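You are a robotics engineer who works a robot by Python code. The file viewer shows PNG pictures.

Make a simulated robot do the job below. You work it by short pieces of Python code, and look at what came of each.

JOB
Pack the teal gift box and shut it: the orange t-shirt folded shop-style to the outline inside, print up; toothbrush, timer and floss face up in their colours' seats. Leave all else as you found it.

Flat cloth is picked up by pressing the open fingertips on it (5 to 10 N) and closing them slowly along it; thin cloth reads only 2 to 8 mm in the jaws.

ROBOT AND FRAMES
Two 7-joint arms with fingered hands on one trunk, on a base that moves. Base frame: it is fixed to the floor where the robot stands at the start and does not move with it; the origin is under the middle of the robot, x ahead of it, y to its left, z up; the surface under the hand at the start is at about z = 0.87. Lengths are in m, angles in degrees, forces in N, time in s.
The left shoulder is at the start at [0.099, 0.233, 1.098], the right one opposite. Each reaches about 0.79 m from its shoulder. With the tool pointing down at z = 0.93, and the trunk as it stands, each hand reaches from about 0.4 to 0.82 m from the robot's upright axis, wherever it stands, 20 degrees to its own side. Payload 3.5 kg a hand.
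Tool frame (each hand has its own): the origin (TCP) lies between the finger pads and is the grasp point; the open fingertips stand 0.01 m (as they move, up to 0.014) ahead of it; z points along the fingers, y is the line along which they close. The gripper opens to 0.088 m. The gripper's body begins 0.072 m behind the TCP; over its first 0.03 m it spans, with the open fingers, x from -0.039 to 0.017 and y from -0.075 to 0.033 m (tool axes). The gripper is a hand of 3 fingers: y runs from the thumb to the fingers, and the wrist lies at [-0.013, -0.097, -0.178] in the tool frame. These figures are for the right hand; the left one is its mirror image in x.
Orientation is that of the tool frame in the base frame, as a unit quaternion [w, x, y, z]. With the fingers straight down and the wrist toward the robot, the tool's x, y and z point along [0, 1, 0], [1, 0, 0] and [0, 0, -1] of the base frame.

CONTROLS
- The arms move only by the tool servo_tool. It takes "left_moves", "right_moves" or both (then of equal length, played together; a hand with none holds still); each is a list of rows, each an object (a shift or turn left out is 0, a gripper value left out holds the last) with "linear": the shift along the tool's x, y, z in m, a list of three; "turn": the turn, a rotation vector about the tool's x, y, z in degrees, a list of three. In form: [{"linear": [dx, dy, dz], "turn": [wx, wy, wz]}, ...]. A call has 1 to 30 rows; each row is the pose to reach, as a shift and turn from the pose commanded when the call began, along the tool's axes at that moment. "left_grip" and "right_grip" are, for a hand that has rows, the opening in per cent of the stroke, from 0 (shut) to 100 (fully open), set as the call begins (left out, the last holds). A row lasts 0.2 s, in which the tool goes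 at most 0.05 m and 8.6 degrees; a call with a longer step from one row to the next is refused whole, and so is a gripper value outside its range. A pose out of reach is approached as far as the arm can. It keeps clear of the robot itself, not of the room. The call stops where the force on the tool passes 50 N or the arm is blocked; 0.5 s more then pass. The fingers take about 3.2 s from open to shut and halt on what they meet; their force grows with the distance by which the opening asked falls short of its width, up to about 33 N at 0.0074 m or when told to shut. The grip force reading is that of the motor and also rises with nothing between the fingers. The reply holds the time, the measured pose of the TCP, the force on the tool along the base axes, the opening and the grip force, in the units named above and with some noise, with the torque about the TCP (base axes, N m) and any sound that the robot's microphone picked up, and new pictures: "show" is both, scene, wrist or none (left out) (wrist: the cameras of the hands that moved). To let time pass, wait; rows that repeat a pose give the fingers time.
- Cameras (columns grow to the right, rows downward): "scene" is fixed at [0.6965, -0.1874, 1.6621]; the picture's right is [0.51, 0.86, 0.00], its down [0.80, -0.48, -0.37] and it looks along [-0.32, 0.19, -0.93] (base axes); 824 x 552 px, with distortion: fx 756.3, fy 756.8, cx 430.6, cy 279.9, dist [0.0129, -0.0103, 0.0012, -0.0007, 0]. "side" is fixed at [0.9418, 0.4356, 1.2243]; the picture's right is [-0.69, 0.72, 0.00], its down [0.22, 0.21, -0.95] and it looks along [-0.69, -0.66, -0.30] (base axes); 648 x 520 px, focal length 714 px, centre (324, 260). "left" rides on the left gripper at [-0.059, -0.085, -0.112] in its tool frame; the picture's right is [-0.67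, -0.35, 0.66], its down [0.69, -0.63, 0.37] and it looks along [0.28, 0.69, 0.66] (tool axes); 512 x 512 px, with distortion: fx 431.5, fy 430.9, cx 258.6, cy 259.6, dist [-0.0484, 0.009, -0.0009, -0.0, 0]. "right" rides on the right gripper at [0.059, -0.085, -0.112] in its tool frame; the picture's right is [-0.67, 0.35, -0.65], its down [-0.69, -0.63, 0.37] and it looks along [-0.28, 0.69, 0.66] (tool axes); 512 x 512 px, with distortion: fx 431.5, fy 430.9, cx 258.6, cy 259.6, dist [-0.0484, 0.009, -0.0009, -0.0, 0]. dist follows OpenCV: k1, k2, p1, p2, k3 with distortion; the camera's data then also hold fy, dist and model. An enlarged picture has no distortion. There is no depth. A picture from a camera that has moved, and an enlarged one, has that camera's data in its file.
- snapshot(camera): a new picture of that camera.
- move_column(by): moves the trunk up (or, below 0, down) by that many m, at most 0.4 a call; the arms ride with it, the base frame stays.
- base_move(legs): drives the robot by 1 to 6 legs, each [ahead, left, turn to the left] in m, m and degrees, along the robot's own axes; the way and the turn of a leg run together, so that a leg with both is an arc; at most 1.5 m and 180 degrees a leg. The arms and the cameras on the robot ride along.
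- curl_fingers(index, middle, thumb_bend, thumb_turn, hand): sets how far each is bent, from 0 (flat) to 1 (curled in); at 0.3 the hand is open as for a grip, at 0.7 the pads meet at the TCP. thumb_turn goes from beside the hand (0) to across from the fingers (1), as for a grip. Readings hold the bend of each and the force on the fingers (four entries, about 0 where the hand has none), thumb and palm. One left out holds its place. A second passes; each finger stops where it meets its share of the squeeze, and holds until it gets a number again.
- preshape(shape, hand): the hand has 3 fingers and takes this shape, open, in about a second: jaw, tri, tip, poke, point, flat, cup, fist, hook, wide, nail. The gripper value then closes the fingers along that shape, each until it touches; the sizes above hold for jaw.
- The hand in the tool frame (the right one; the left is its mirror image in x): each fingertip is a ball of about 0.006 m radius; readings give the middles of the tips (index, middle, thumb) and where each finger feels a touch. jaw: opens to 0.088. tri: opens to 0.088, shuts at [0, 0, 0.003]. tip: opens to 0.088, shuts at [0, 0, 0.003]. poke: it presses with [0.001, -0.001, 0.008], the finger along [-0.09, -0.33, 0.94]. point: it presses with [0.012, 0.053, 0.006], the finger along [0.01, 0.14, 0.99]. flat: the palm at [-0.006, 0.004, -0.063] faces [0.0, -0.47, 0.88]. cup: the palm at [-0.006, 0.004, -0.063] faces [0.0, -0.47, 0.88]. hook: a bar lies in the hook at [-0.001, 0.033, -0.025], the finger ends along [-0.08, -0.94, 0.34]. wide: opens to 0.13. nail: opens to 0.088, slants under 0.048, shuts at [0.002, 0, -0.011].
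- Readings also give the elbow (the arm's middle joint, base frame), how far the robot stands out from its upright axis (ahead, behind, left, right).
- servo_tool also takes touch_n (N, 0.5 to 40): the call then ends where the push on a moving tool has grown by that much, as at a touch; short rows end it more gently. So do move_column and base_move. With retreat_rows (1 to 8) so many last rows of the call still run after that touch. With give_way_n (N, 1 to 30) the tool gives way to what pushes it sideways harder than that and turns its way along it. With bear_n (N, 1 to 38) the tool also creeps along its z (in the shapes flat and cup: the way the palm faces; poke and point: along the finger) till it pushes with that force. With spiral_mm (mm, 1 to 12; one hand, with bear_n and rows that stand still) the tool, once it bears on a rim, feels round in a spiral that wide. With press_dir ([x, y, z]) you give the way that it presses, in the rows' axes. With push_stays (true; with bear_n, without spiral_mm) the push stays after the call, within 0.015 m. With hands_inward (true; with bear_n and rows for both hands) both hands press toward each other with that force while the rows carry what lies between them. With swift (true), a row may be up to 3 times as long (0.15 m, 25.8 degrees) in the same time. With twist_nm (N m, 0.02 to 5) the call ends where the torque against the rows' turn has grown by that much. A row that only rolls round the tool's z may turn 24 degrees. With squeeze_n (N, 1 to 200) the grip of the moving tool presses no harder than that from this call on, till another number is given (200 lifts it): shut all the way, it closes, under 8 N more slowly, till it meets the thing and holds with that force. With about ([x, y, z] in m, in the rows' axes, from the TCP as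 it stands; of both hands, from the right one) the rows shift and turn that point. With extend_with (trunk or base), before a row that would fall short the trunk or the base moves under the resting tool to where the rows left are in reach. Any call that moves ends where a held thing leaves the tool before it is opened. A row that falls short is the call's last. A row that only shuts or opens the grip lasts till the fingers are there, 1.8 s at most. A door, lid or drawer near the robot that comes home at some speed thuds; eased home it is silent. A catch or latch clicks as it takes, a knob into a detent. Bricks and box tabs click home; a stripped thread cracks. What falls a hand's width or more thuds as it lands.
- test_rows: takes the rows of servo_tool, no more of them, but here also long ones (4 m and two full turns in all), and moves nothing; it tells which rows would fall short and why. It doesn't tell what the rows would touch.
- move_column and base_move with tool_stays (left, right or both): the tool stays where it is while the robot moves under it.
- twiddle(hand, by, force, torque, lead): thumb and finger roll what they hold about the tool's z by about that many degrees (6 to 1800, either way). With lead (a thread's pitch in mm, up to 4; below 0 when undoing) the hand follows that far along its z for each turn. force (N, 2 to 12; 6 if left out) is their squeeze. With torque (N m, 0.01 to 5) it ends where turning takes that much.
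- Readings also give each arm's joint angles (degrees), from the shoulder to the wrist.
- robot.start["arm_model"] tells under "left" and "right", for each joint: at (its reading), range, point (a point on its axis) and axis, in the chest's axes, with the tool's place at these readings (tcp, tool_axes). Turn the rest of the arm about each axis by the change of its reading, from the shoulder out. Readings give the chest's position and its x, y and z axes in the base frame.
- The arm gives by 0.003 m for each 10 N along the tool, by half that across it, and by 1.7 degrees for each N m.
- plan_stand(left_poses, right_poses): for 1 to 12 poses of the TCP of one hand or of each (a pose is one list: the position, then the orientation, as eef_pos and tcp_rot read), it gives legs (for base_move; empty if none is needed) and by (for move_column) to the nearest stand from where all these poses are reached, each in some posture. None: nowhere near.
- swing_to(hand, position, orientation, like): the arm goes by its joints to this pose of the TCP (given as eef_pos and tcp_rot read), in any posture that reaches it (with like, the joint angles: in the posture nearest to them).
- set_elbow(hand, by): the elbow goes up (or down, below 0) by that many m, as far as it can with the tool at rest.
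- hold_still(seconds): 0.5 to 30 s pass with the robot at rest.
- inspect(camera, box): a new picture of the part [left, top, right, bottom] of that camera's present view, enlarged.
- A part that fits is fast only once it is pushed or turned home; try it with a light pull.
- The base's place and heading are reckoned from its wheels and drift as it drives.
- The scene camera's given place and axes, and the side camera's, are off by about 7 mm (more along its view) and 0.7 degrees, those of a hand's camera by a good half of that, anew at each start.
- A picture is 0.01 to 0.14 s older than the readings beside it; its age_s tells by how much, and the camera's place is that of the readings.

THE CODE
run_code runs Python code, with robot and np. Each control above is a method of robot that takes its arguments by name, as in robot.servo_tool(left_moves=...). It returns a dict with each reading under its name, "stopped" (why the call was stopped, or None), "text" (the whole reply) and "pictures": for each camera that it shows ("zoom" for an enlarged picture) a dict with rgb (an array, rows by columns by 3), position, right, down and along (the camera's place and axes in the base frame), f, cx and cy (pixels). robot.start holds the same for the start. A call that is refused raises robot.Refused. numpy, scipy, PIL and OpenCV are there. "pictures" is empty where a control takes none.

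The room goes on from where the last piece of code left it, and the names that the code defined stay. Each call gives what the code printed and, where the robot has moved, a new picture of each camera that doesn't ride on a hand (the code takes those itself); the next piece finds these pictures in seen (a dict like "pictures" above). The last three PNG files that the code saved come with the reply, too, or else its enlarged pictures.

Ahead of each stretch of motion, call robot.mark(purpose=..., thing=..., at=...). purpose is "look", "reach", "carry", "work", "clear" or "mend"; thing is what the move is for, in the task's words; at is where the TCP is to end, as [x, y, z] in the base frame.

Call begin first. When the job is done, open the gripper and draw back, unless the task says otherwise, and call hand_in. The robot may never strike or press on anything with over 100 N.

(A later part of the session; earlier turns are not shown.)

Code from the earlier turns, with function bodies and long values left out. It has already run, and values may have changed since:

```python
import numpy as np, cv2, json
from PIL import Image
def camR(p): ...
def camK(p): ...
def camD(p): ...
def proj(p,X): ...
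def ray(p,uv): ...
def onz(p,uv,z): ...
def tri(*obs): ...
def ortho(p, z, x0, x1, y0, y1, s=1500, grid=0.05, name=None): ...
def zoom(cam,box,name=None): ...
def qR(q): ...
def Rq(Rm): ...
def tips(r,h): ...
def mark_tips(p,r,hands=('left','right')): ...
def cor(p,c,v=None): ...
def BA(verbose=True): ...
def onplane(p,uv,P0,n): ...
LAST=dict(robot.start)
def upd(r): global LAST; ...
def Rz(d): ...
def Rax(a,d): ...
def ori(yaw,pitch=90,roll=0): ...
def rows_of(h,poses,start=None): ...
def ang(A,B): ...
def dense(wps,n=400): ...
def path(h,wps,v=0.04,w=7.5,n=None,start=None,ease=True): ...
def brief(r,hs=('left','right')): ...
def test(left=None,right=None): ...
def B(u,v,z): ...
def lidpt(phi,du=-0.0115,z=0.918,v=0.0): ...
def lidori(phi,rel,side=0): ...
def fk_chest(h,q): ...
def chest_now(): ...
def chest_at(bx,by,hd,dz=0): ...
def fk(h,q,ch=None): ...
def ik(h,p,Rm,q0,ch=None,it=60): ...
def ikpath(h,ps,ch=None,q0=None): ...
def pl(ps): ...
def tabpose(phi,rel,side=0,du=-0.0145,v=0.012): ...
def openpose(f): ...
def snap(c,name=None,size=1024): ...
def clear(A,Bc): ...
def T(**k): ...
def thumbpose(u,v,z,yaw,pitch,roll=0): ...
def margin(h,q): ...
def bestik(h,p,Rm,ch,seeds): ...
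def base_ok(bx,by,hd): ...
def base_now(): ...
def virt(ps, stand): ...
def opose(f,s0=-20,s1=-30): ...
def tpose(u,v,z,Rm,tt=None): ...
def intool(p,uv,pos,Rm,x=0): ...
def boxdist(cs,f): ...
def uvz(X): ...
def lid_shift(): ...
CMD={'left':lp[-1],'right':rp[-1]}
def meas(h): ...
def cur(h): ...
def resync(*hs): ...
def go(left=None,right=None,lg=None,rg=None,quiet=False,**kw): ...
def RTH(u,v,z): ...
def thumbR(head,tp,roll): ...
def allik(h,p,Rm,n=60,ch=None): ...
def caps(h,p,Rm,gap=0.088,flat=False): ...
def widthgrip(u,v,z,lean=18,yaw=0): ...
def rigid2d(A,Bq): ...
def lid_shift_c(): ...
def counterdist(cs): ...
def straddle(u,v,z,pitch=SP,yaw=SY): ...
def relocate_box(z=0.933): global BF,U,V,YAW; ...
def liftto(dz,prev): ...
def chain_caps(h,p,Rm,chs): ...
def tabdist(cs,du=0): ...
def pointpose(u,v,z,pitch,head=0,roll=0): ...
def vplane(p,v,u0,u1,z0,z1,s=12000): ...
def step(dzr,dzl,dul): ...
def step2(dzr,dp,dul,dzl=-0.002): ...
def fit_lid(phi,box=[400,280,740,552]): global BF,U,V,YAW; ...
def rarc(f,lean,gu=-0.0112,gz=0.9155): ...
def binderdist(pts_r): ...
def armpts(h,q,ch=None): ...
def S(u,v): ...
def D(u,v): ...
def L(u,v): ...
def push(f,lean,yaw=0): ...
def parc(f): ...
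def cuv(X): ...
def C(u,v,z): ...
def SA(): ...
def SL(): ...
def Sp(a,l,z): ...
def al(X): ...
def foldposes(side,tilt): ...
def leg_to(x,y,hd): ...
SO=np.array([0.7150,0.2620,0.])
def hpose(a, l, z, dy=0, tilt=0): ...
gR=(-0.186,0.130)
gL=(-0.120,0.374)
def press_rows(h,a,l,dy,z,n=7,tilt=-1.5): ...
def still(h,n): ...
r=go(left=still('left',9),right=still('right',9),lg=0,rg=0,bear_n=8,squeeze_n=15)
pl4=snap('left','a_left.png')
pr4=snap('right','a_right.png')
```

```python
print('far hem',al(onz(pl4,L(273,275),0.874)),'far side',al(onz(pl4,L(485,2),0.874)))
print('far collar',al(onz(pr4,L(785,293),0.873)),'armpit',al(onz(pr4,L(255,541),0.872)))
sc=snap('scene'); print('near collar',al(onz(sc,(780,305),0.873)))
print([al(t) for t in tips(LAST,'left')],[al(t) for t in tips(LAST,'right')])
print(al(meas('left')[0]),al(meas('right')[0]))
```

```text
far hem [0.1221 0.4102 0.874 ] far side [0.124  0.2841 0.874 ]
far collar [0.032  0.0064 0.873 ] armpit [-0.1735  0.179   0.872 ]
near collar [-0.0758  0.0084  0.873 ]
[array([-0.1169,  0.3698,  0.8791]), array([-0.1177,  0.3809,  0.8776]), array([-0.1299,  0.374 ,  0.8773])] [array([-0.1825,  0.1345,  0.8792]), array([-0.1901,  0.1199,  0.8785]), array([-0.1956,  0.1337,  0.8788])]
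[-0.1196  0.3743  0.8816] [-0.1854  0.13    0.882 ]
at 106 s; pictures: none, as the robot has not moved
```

```python
def unload(h,F0=1.0):
    p,Rm=meas(h); F=LAST[h+'_ft_force'][2]-F0; CMD[h]=(p-np.array([0,0,0.0003*F]),Rm)
unload('left'); unload('right')
def foldarc(a0,a1,l0,l1,zt,z1,dy0,dy1,t1,n=14,z0=0.882,t0=-1.5):
    out=[]
    for k in range(1,n+1):
        s=k/n; s=0.5*s+0.5*(3*s*s-2*s**3); th=np.pi*s
        w=0.5*(1-np.cos(th))*0.6+0.4*s
        z=z0+(z1-z0)*s+(zt-(z0+z1)/2)*np.sin(th)
        out.append(hpose(a0+(a1-a0)*w,l0+(l1-l0)*s,z,dy0+(dy1-dy0)*s,t0+(t1-t0)*s))
    return out
ac=-0.024
for tl in (45,38,30):
    aL=foldarc(-0.1196,ac-0.056,0.3743,0.376,0.905,0.895,0,0,tl)
    aR=foldarc(-0.1854,ac-0.001,0.130,0.131,0.945,0.897,-20,6,tl)
    print(tl,T(left=aL,right=aR)); print(ikpath('left',aL)[-1],ikpath('right',aR)[-1])
print(np.array([al(p) for p,_ in aR])); print(np.array([al(p) for p,_ in aL]))
```

```text
45 every row is in reach
(array([  92.6442,   51.877 ,  -73.1795,   85.5427,  134.8478, -113.0012,
         87.8658]), np.float64(0.0002538662190686277)) (array([ 114.2271,   40.2129, -109.0753,   67.6174,  -78.155 ,   87.2971,
       -168.2975]), np.float64(2.7415544975645423e-05))
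38 every row is in reach
(array([  91.1632,   54.8194,  -70.9769,   92.8964,  126.7301, -108.3712,
         89.7257]), np.float64(0.00019281933522664166)) (array([ 115.9572,   43.9397, -108.7844,   76.5108,  -81.972 ,   78.7443,
       -158.8143]), np.float64(1.7137837750257836e-05))
30 every row is in reach
(array([  89.3733,   57.8023,  -68.9651,  100.8126,  117.44  , -103.8501,
         92.4685]), np.float64(0.0001295575044357751)) (array([ 118.0762,   47.3054, -109.5504,   85.6313,  -88.0223,   70.2059,
       -147.6069]), np.float64(1.2362994323141376e-05))
[[-0.1822  0.13    0.8901]
 [-0.1767  0.1301  0.9005]
 [-0.1683  0.1302  0.9122]
 [-0.1566  0.1302  0.9239]
 [-0.1417  0.1303  0.9341]
 [-0.1242  0.1304  0.9415]
 [-0.1052  0.1305  0.945 ]
 [-0.0862  0.1306  0.9442]
 [-0.0687  0.1307  0.9394]
 [-0.0538  0.1308  0.9316]
 [-0.0421  0.1308  0.9222]
 [-0.0337  0.1309  0.9125]
 [-0.0282  0.131   0.9038]
 [-0.025   0.131   0.897 ]]
[[-0.1188  0.3744  0.8848]
 [-0.1175  0.3745  0.8883]
 [-0.1154  0.3746  0.8924]
 [-0.1125  0.3747  0.8965]
 [-0.1088  0.3749  0.9003]
 [-0.1045  0.375   0.9032]
 [-0.0998  0.3752  0.905 ]
 [-0.0951  0.3753  0.9055]
 [-0.0908  0.3754  0.9048]
 [-0.0871  0.3756  0.9032]
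 [-0.0842  0.3757  0.9011]
 [-0.0821  0.3758  0.8988]
 [-0.0808  0.3759  0.8967]
 [-0.08    0.376   0.895 ]]
at 106 s; pictures: scene, side
```

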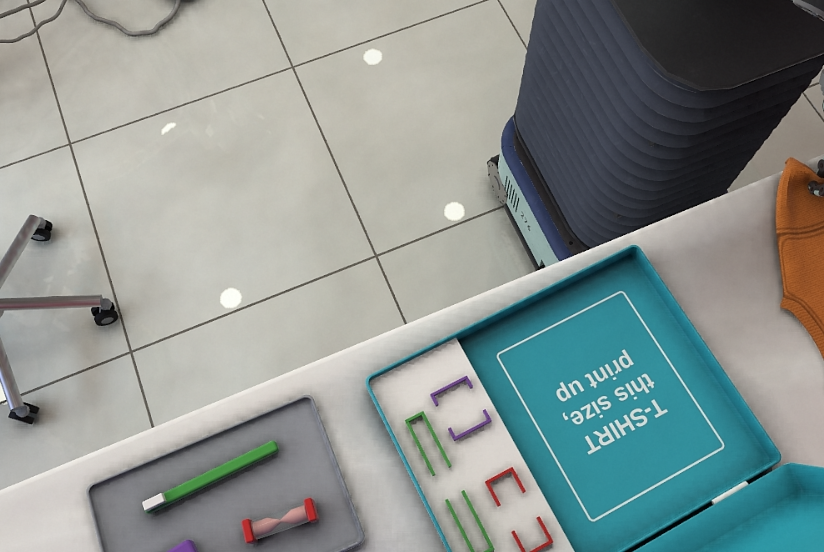

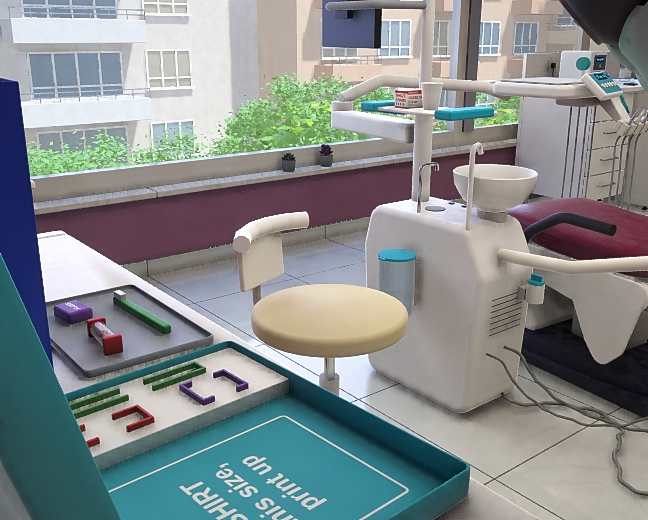

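```python
aL=foldarc(-0.1196,ac-0.055,0.3743,0.376,0.908,0.895,0,0,45)
aR=foldarc(-0.1854,ac-0.001,0.130,0.131,0.945,0.897,-20,6,38)
robot.mark(purpose='work',thing='orange t-shirt: fold the near side in',at=list(map(float,aR[-1][0])))
r=go(left=aL,right=aR)
pl5=snap('left','a_left.png'); pr5=snap('right','a_right.png')
```

```text
t 109.5 stopped: None
  left [0.7085 0.6462 0.8936] F [-0.6, -0.4, -1.9] gap 0.0 grip 15.1 ff [0.1, 0.0, 0.0, 0.1, 0.0, 0.1] q [93.0, 52.6, -73.5, 86.9, 135.1, -112.8, 88.5]
  right [0.7157 0.395  0.8968] F [-1.0, 0.6, -1.1] gap 0.0 grip 14.9 ff [0.0, 0.1, 0.0, 0.0, 0.1, 0.0] q [116.2, 45.3, -107.7, 79.0, -83.7, 78.6, -156.9]
  > left joints allow a turn about the tool's z of: [80.0, -60.0]
  > right joints allow a turn about the tool's z of: [80.0, -10.0]
at 109 s; pictures: scene, side, a_left.png, a_right.png
```

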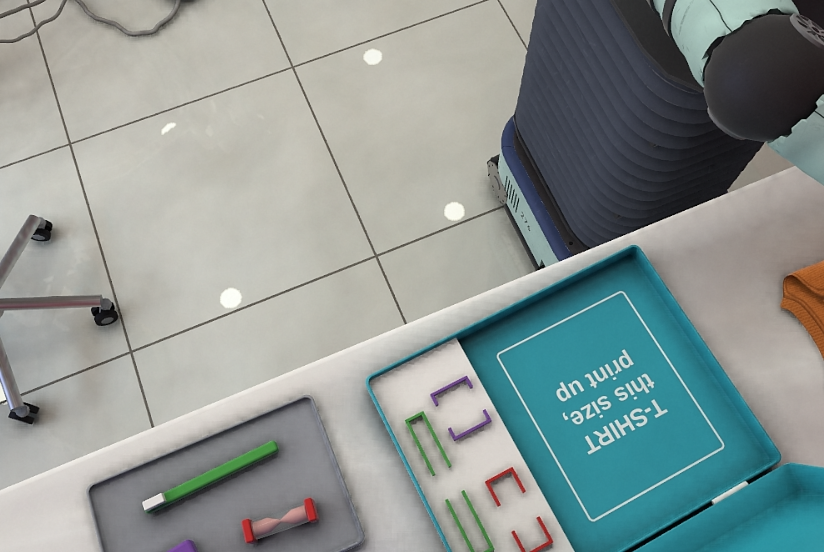

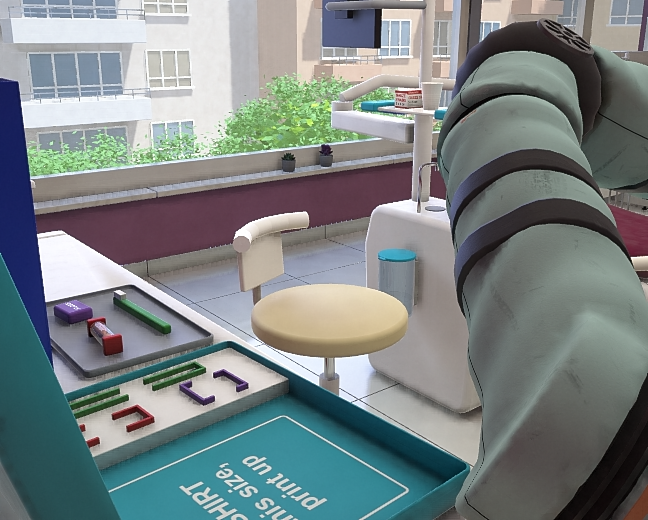

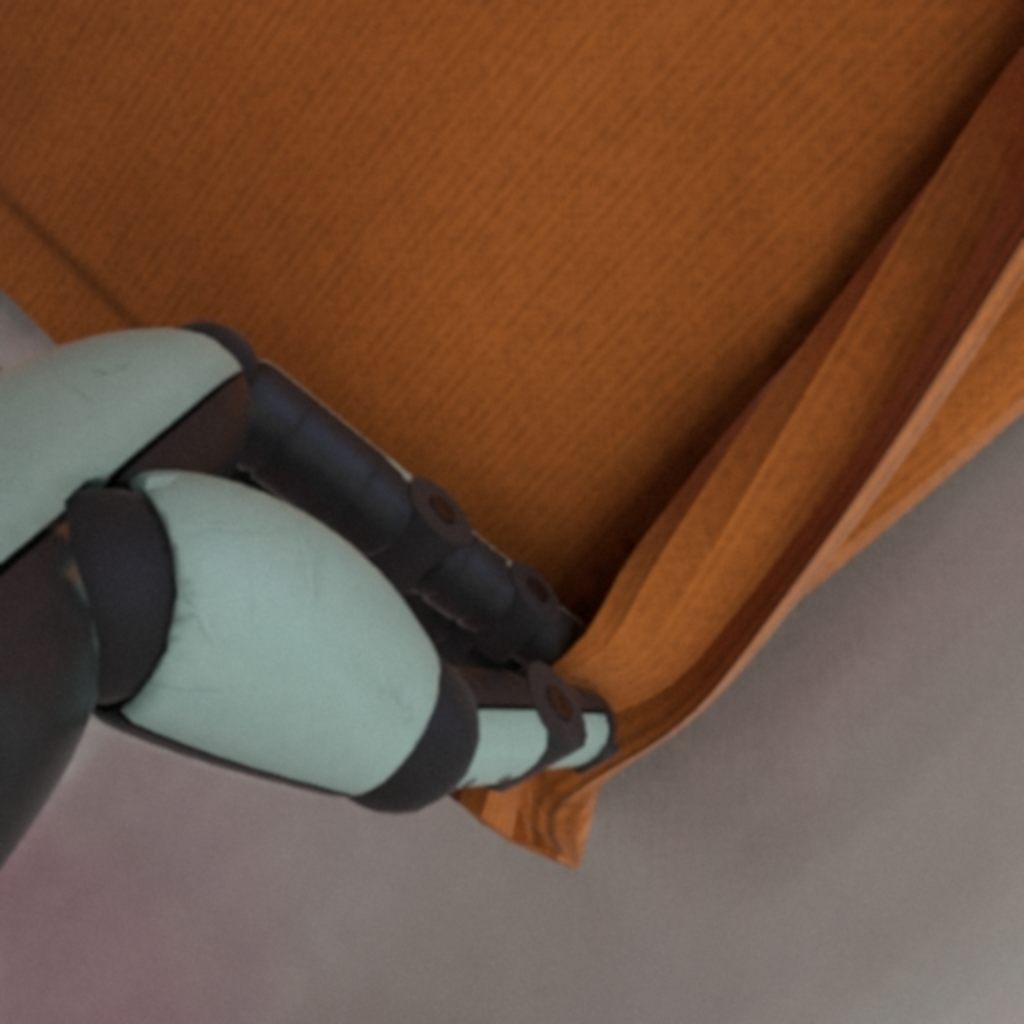

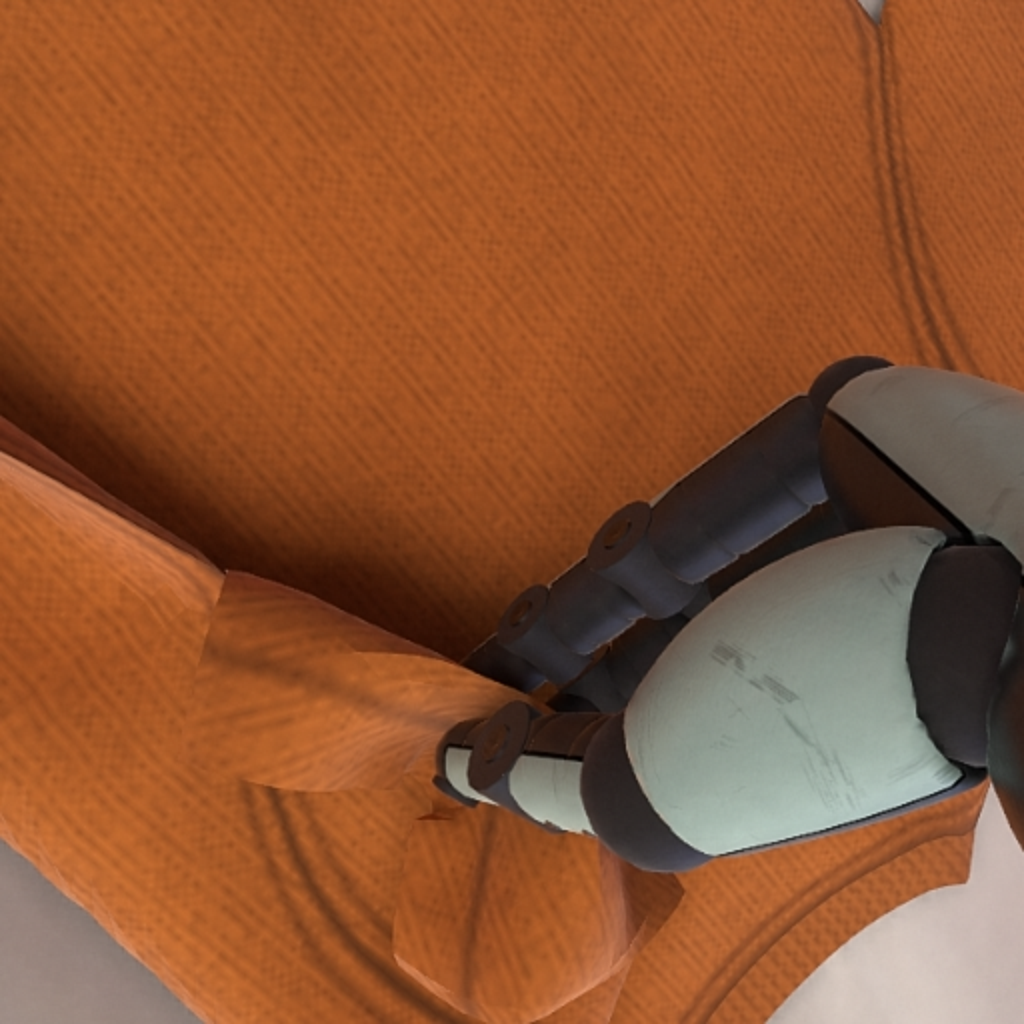

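```python
print('far armpit',al(onz(pr5,L(877,22),0.872)),'far collar',al(onz(pr5,L(968,884),0.872)))
print('fold R',[al(onz(pr5,L(*uv),0.877)) for uv in [(0,838),(100,920),(205,1020)]])
print('fold L',[al(onz(pl5,L(*uv),0.877)) for uv in [(1022,415),(900,520),(810,590)]])
print('hem',[al(onz(pl5,L(*uv),0.873)) for uv in [(0,290),(52,342)]])
sc=snap('scene'); zc=cor(zoom('scene',[744,220,824,380],'a_z.png'),'scene')
print('near collar',al(onz(sc,(780,307),0.873)),'fold at shoulder',al(onz(sc,(783,278),0.876)),al(onz(sc,(823,260),0.877)))
```

```text
far armpit [0.1339 0.1796 0.872 ] far collar [0.0279 0.0055 0.872 ]
fold R [array([-0.1071,  0.1687,  0.877 ]), array([-0.106,  0.146,  0.877]), array([-0.1068,  0.1184,  0.877 ])]
fold L [array([-0.104 ,  0.2918,  0.877 ]), array([-0.1037,  0.317 ,  0.877 ]), array([-0.1025,  0.3362,  0.877 ])]
hem [array([0.0557, 0.4104, 0.873 ]), array([0.0395, 0.4102, 0.873 ])]
near collar [-0.0737  0.0072  0.873 ] fold at shoulder [-0.1021  0.0262  0.876 ] [-0.1051  0.0786  0.877 ]
at 109 s; pictures: a_z.png
```

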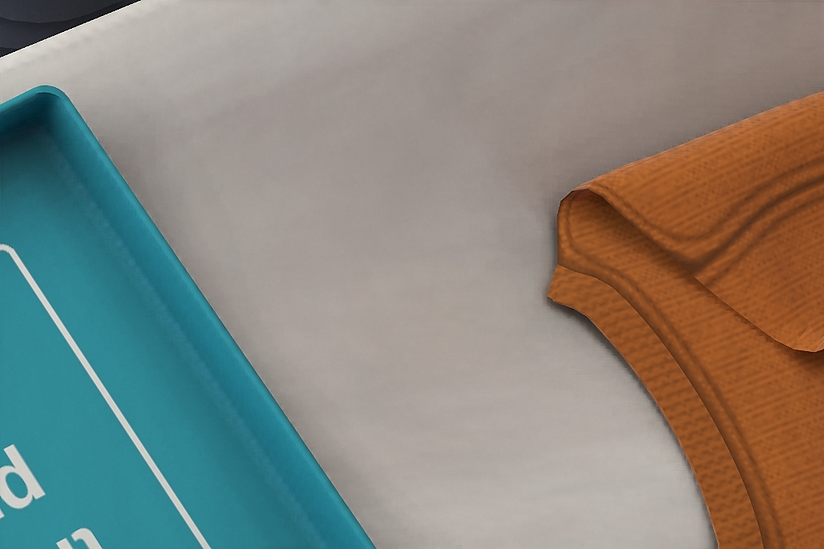

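```python
aL0,aR0=ac-0.055,ac-0.001
def seq(a0,l0,z0,dy,t,steps): return [hpose(a0+da,l0,z0+dz,dy,t+dt) for da,dz,dt in steps]
steps=[(0,0,0),(0.001,0.0,0),(0.002,0.001,0),(0.005,0.002,0),(0.012,0.003,0),(0.022,0.005,0),(0.034,0.009,-1),(0.046,0.018,-3),(0.057,0.034,-6),(0.066,0.052,-10),(0.070,0.060,-12)]
sL=seq(aL0,0.376,0.895,0,45,steps); sR=seq(aR0,0.131,0.897,6,38,steps)
t_=T(left=sL,right=sR); print(t_); assert t_.startswith('every')
robot.mark(purpose='clear',thing='orange t-shirt: near fold',at=list(map(float,sR[-1][0])))
r=go(left=sL,right=sR,lg=36,rg=40)
pl6=snap('left','a_left.png'); pr6=snap('right','a_right.png')
```

```text
every row is in reach
t 113.7 stopped: None
  left [0.7776 0.6326 0.9537] F [-1.5, -0.6, -1.6] gap 0.0323 grip 0.0 ff [0.1, 0.0, 0.1, 0.1, 0.0, 0.0] q [99.5, 49.6, -70.2, 76.1, 129.0, -112.9, 82.4]
  right [0.7833 0.3827 0.9576] F [0.5, 0.2, -1.3] gap 0.0359 grip 0.0 ff [0.1, 0.0, 0.1, 0.0, 0.0, 0.1] q [120.7, 42.9, -106.9, 67.7, -86.7, 79.2, -162.1]
  > left joints allow a turn about the tool's z of: [80.0, -70.0]
  > right joints allow a turn about the tool's z of: [60.0, 0.0]
at 114 s; pictures: scene, side, a_left.png, a_right.png
```

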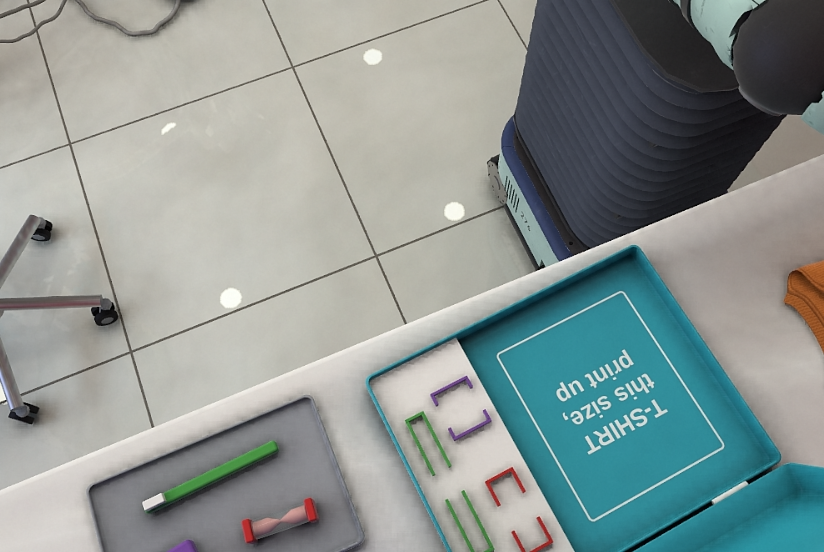

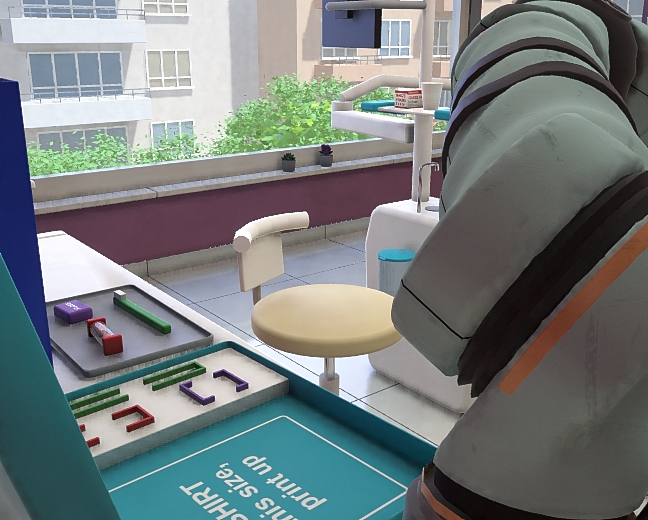

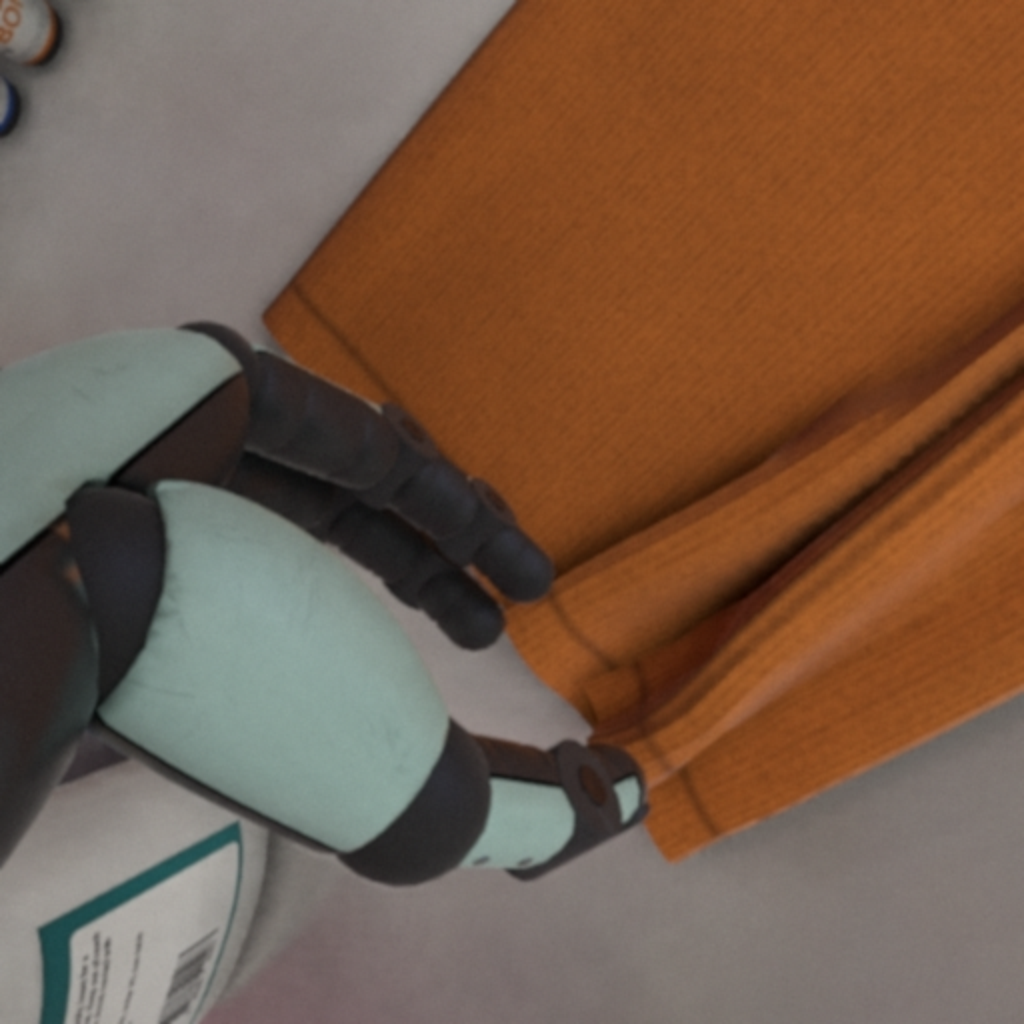

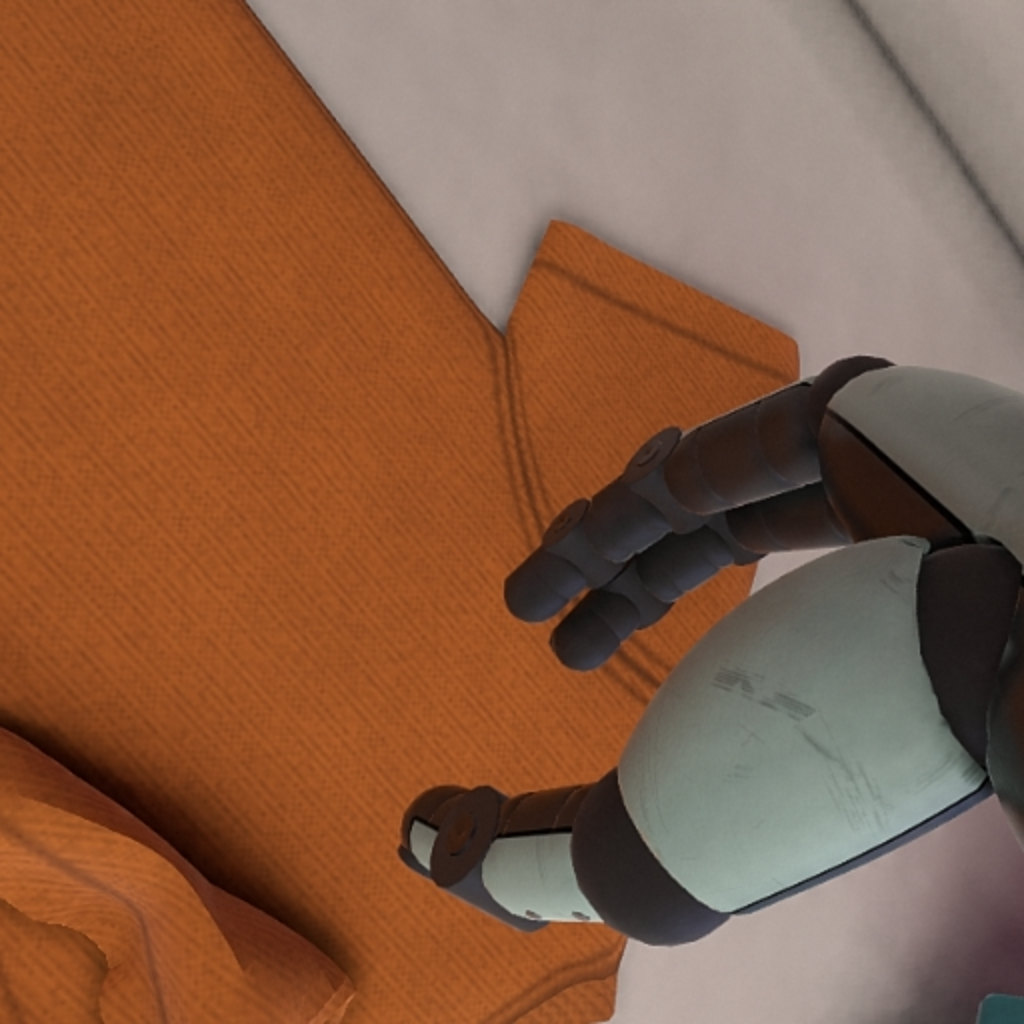

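```python
def sortho(p,z,a0=-0.2,a1=0.25,l0=-0.05,l1=0.47,s=2000,grid=0.05,name=None):
    # picture up = +a, left = +l
    W=int((l1-l0)*s);H=int((a1-a0)*s)
    ll,aa=np.meshgrid(l1-(np.arange(W)+.5)/s,a1-(np.arange(H)+.5)/s)
    P=SO+aa.reshape(-1,1)*SA()+ll.reshape(-1,1)*SL()+np.array([0,0,z])
    uv=proj(p,P).astype(np.float32)
    im=cv2.remap(np.ascontiguousarray(p['rgb']),uv[:,0].reshape(H,W),uv[:,1].reshape(H,W),cv2.INTER_CUBIC)
    return im if not grid else sgrid(im,a0,a1,l0,l1,s,grid,name)
def sgrid(im,a0=-0.2,a1=0.25,l0=-0.05,l1=0.47,s=2000,grid=0.05,name=None):
    H,W=im.shape[:2]; ov=im.copy()
    for x in np.arange(np.ceil(a0/grid)*grid,a1,grid):
        r=int((a1-x)*s); cv2.line(ov,(0,r),(W,r),(255,255,255),1)
    for y in np.arange(np.ceil(l0/grid)*grid,l1,grid):
        c=int((l1-y)*s); cv2.line(ov,(c,0),(c,H),(255,255,255),1)
    im=cv2.addWeighted(ov,.3,im,.7,0)
    for x in np.arange(np.ceil(a0/grid)*grid,a1,grid): cv2.putText(im,f'{x:.2f}',(2,int((a1-x)*s)-2),0,.45,(255,255,0),1,cv2.LINE_AA)
    for y in np.arange(np.ceil(l0/grid)*grid,l1,grid): cv2.putText(im,f'{y:.2f}',(int((l1-y)*s)+2,12),0,.45,(255,255,0),1,cv2.LINE_AA)
    if name: Image.fromarray(im).save(name)
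    return im
def mosaic(ps,z=0.876,name='o1.png',gain=1.4,**k):
    out=None
    for p in ps:
        im=sortho(p,z,grid=0,**k).astype(np.float32)
        if out is None: out=im
        else:
            m=(out.sum(2)<8); out[m]=im[m]
    return sgrid(np.clip(out*gain,0,255).astype(np.uint8),name=name,**k)
sc=snap('scene')
mosaic([pl6,pr6,sc])
zl=zoom('left',[256,130,512,450],'a_z.png')
zc=cor(zoom('scene',[764,240,824,330],'a_z2.png'),'scene')
```

```text
at 114 s; pictures: o1.png, a_z.png, a_z2.png
```

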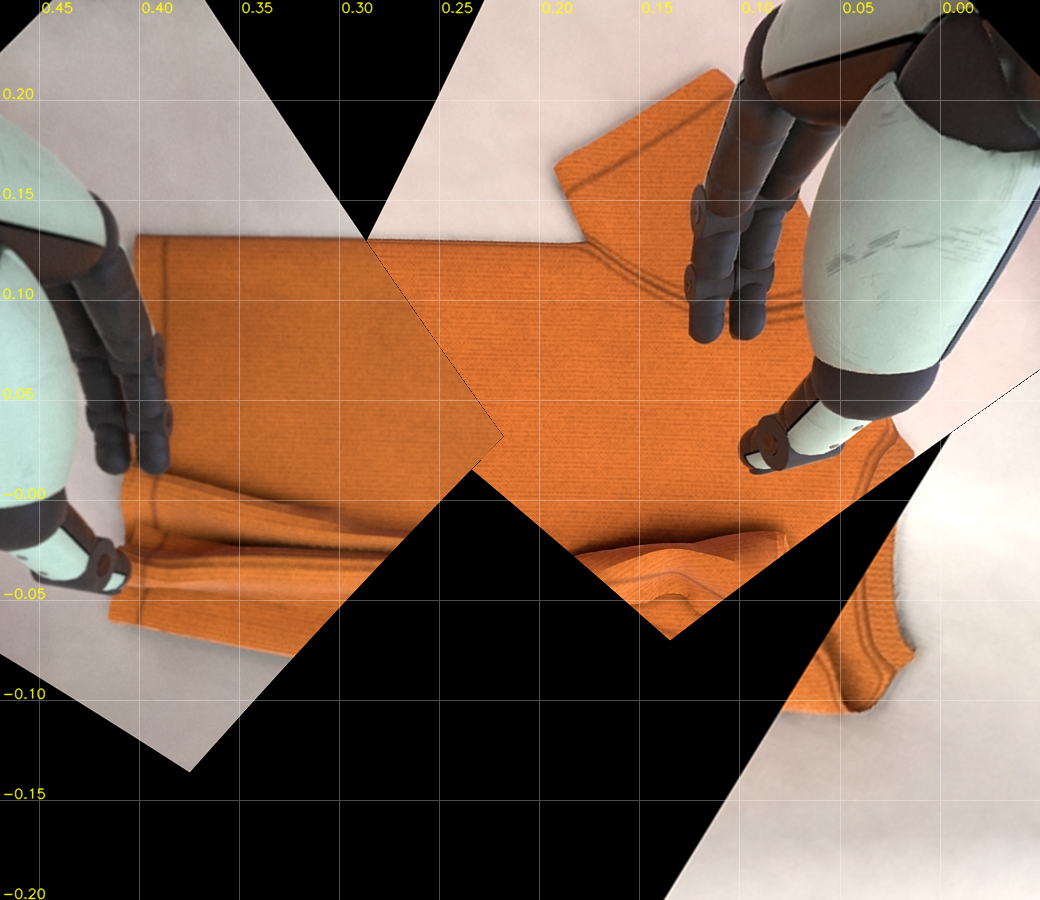

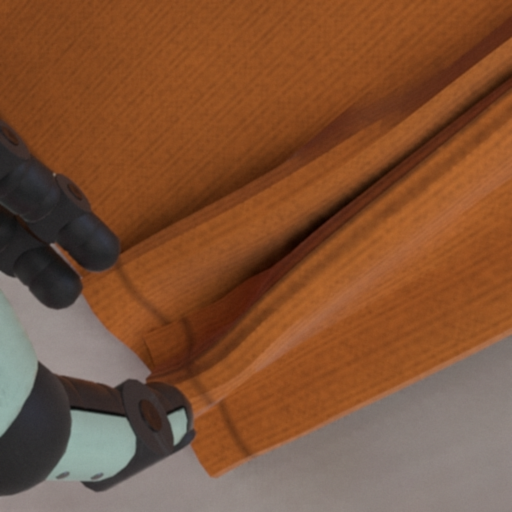

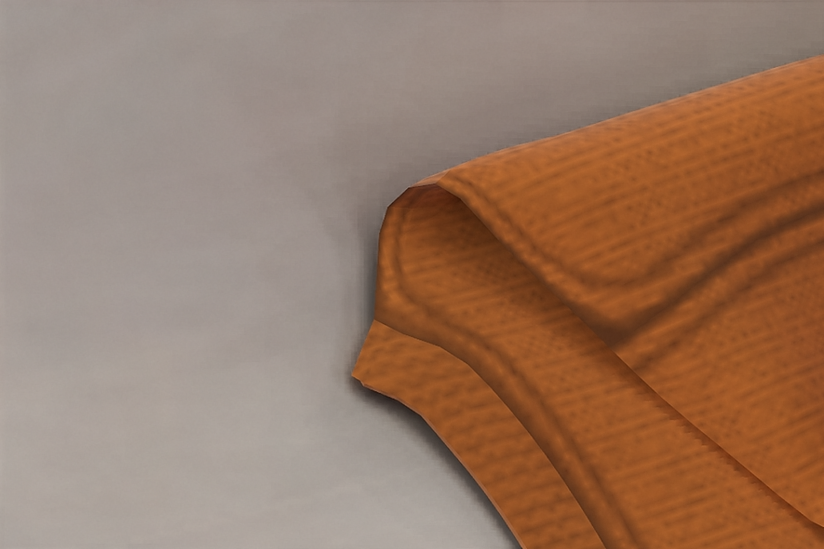

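```python
hL=hpose(-0.052,0.383,0.935,0,0)
pL=path('left',[hL],n=7)
t_=T(left=pL); print(t_); assert t_.startswith('every')
robot.mark(purpose='mend',thing='orange t-shirt: wave at the hem of the near fold',at=list(map(float,Sp(-0.083,0.383,0.884))))
r=go(left=pL,lg=8)
pl7=snap('left','a_left.png')
mosaic([pl7,pl6,pr6],a0=-0.15,a1=0.15,l0=0.15,l1=0.47,s=3200)
print(al(pl7['position']),al(pl6['position']))
```

```text
every row is in reach
t 115.5 stopped: None
  left [0.7361 0.6476 0.9338] F [1.2, -0.2, 0.6] gap 0.0075 grip 0.1 ff [0.0, 0.1, 0.0, 0.1, 0.0, 0.1] q [86.8, 66.5, -64.3, 121.0, 86.6, -95.2, 102.9]
  > left joints allow a turn about the tool's z of: [130.0, -100.0]
[-0.1367  0.326   1.0429] [-0.0194  0.3186  1.0914]
at 115 s; pictures: scene, side, a_left.png, o1.png
```

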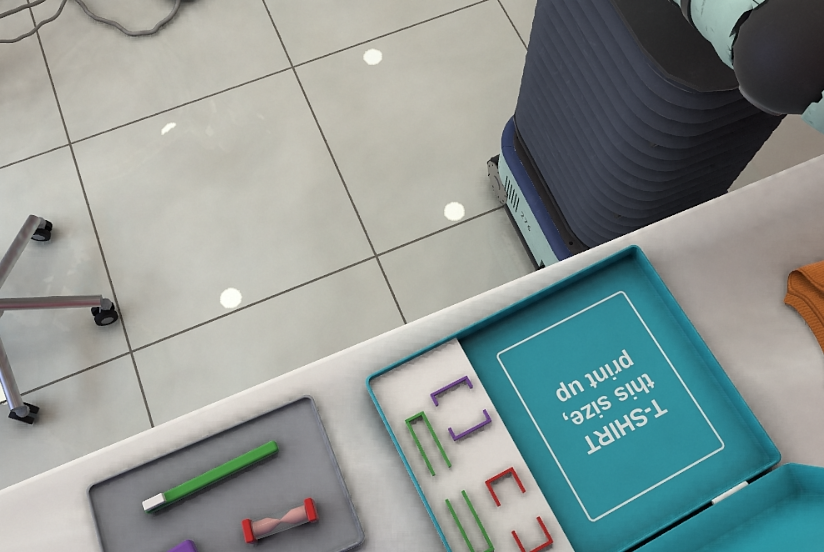

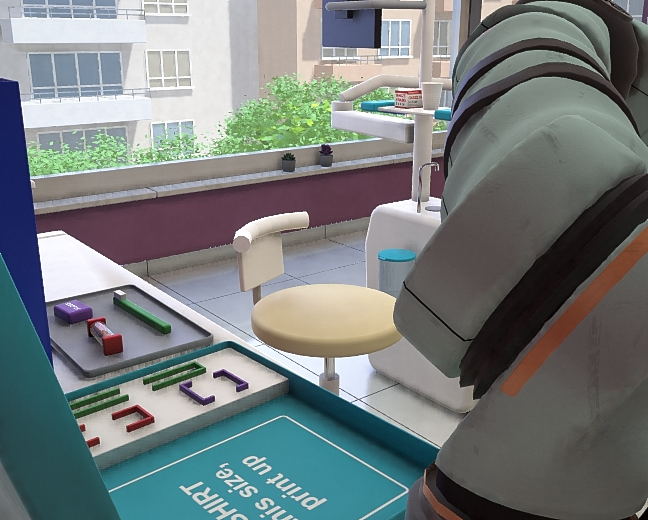

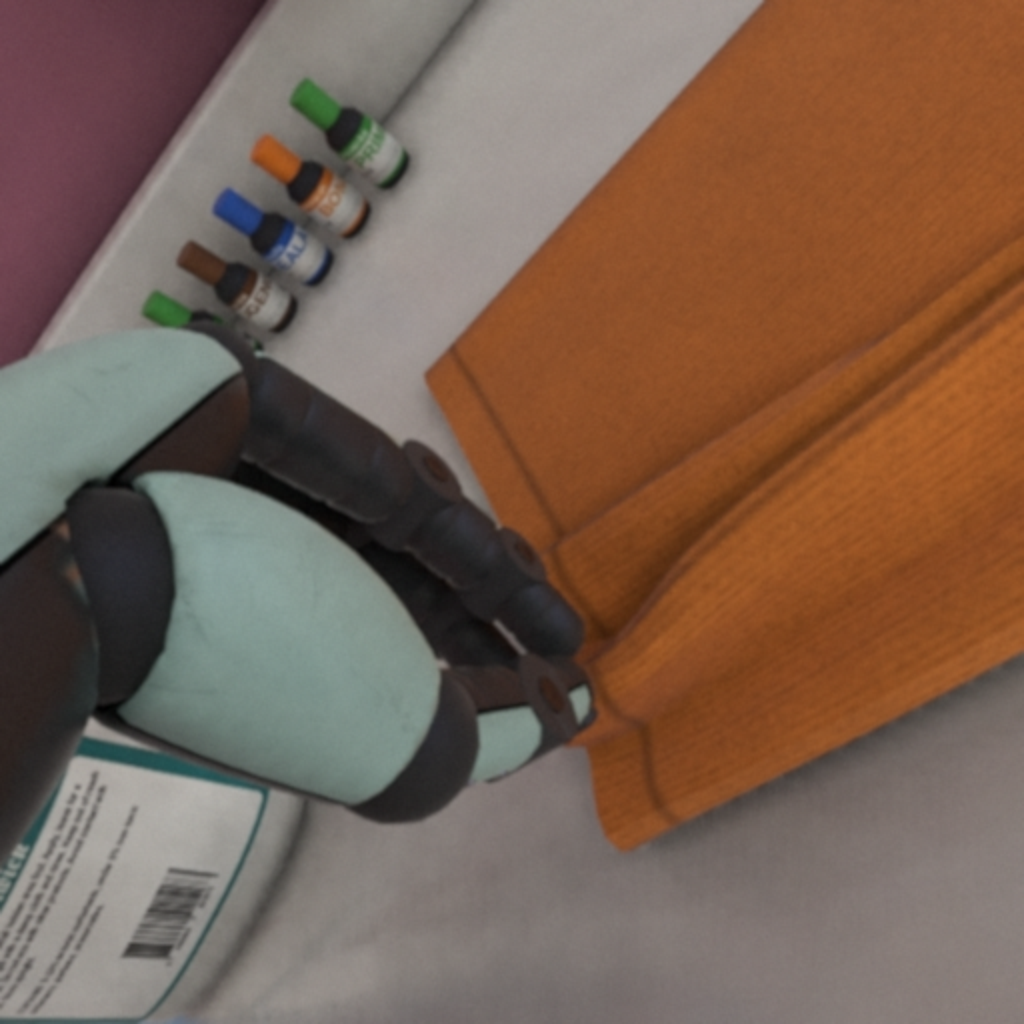

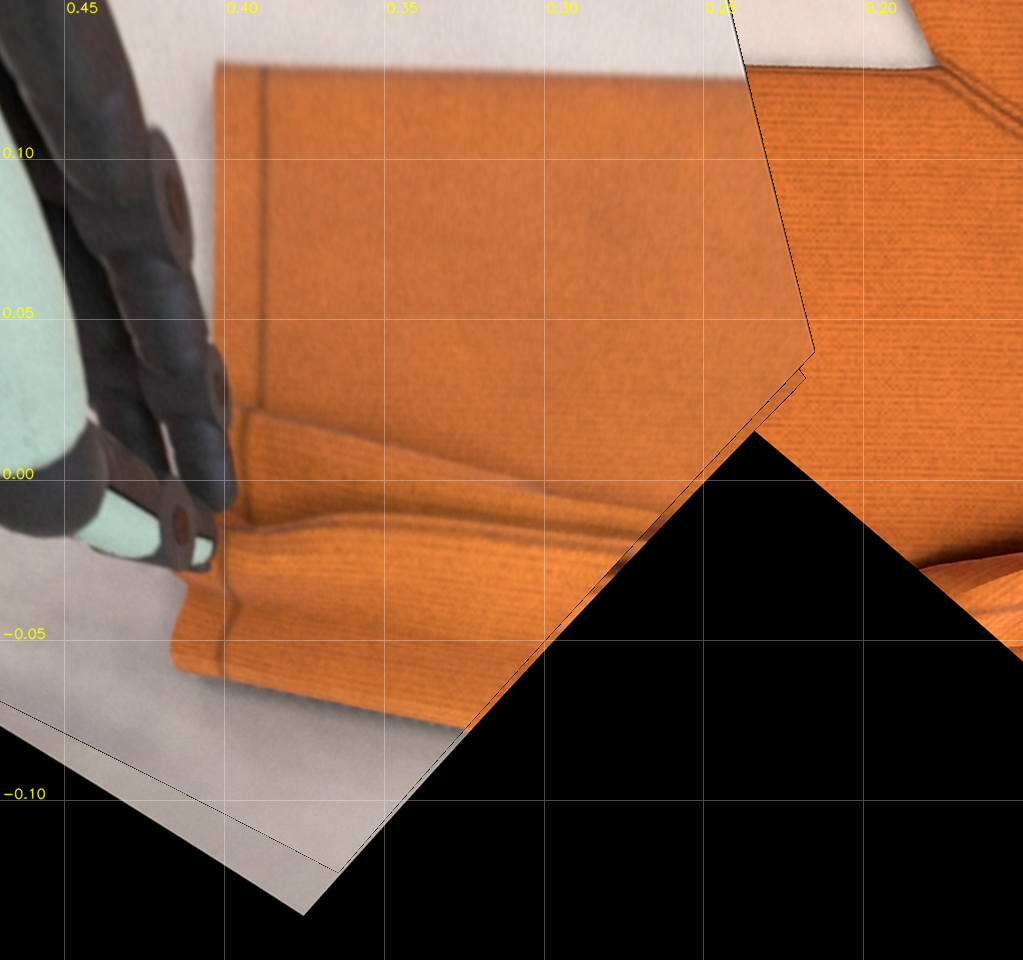

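```python
P=lambda a,z: hpose(a,0.385,z,0,0)
pL=[P(-0.053,0.922),P(-0.053,0.903),P(-0.049,0.889),P(-0.048,0.8825),P(-0.049,0.881),P(-0.055,0.881),P(-0.064,0.881),P(-0.073,0.881),P(-0.081,0.881),P(-0.085,0.881)]
r=go(left=pL)
pl8=snap('left','a_left.png')
mosaic([pl8],a0=-0.15,a1=0.15,l0=0.15,l1=0.47,s=3200)
```

```text
t 118.0 stopped: None
  left [0.7051 0.6556 0.8828] F [3.7, 0.4, 9.2] gap 0.0077 grip 0.1 ff [0.1, 0.0, 0.0, 0.1, 0.1, 0.1] q [79.4, 67.1, -66.6, 128.0, 76.9, -94.3, 108.8]
  > left joints allow a turn about the tool's z of: [150.0, -40.0]
at 118 s; pictures: scene, side, a_left.png, o1.png
```

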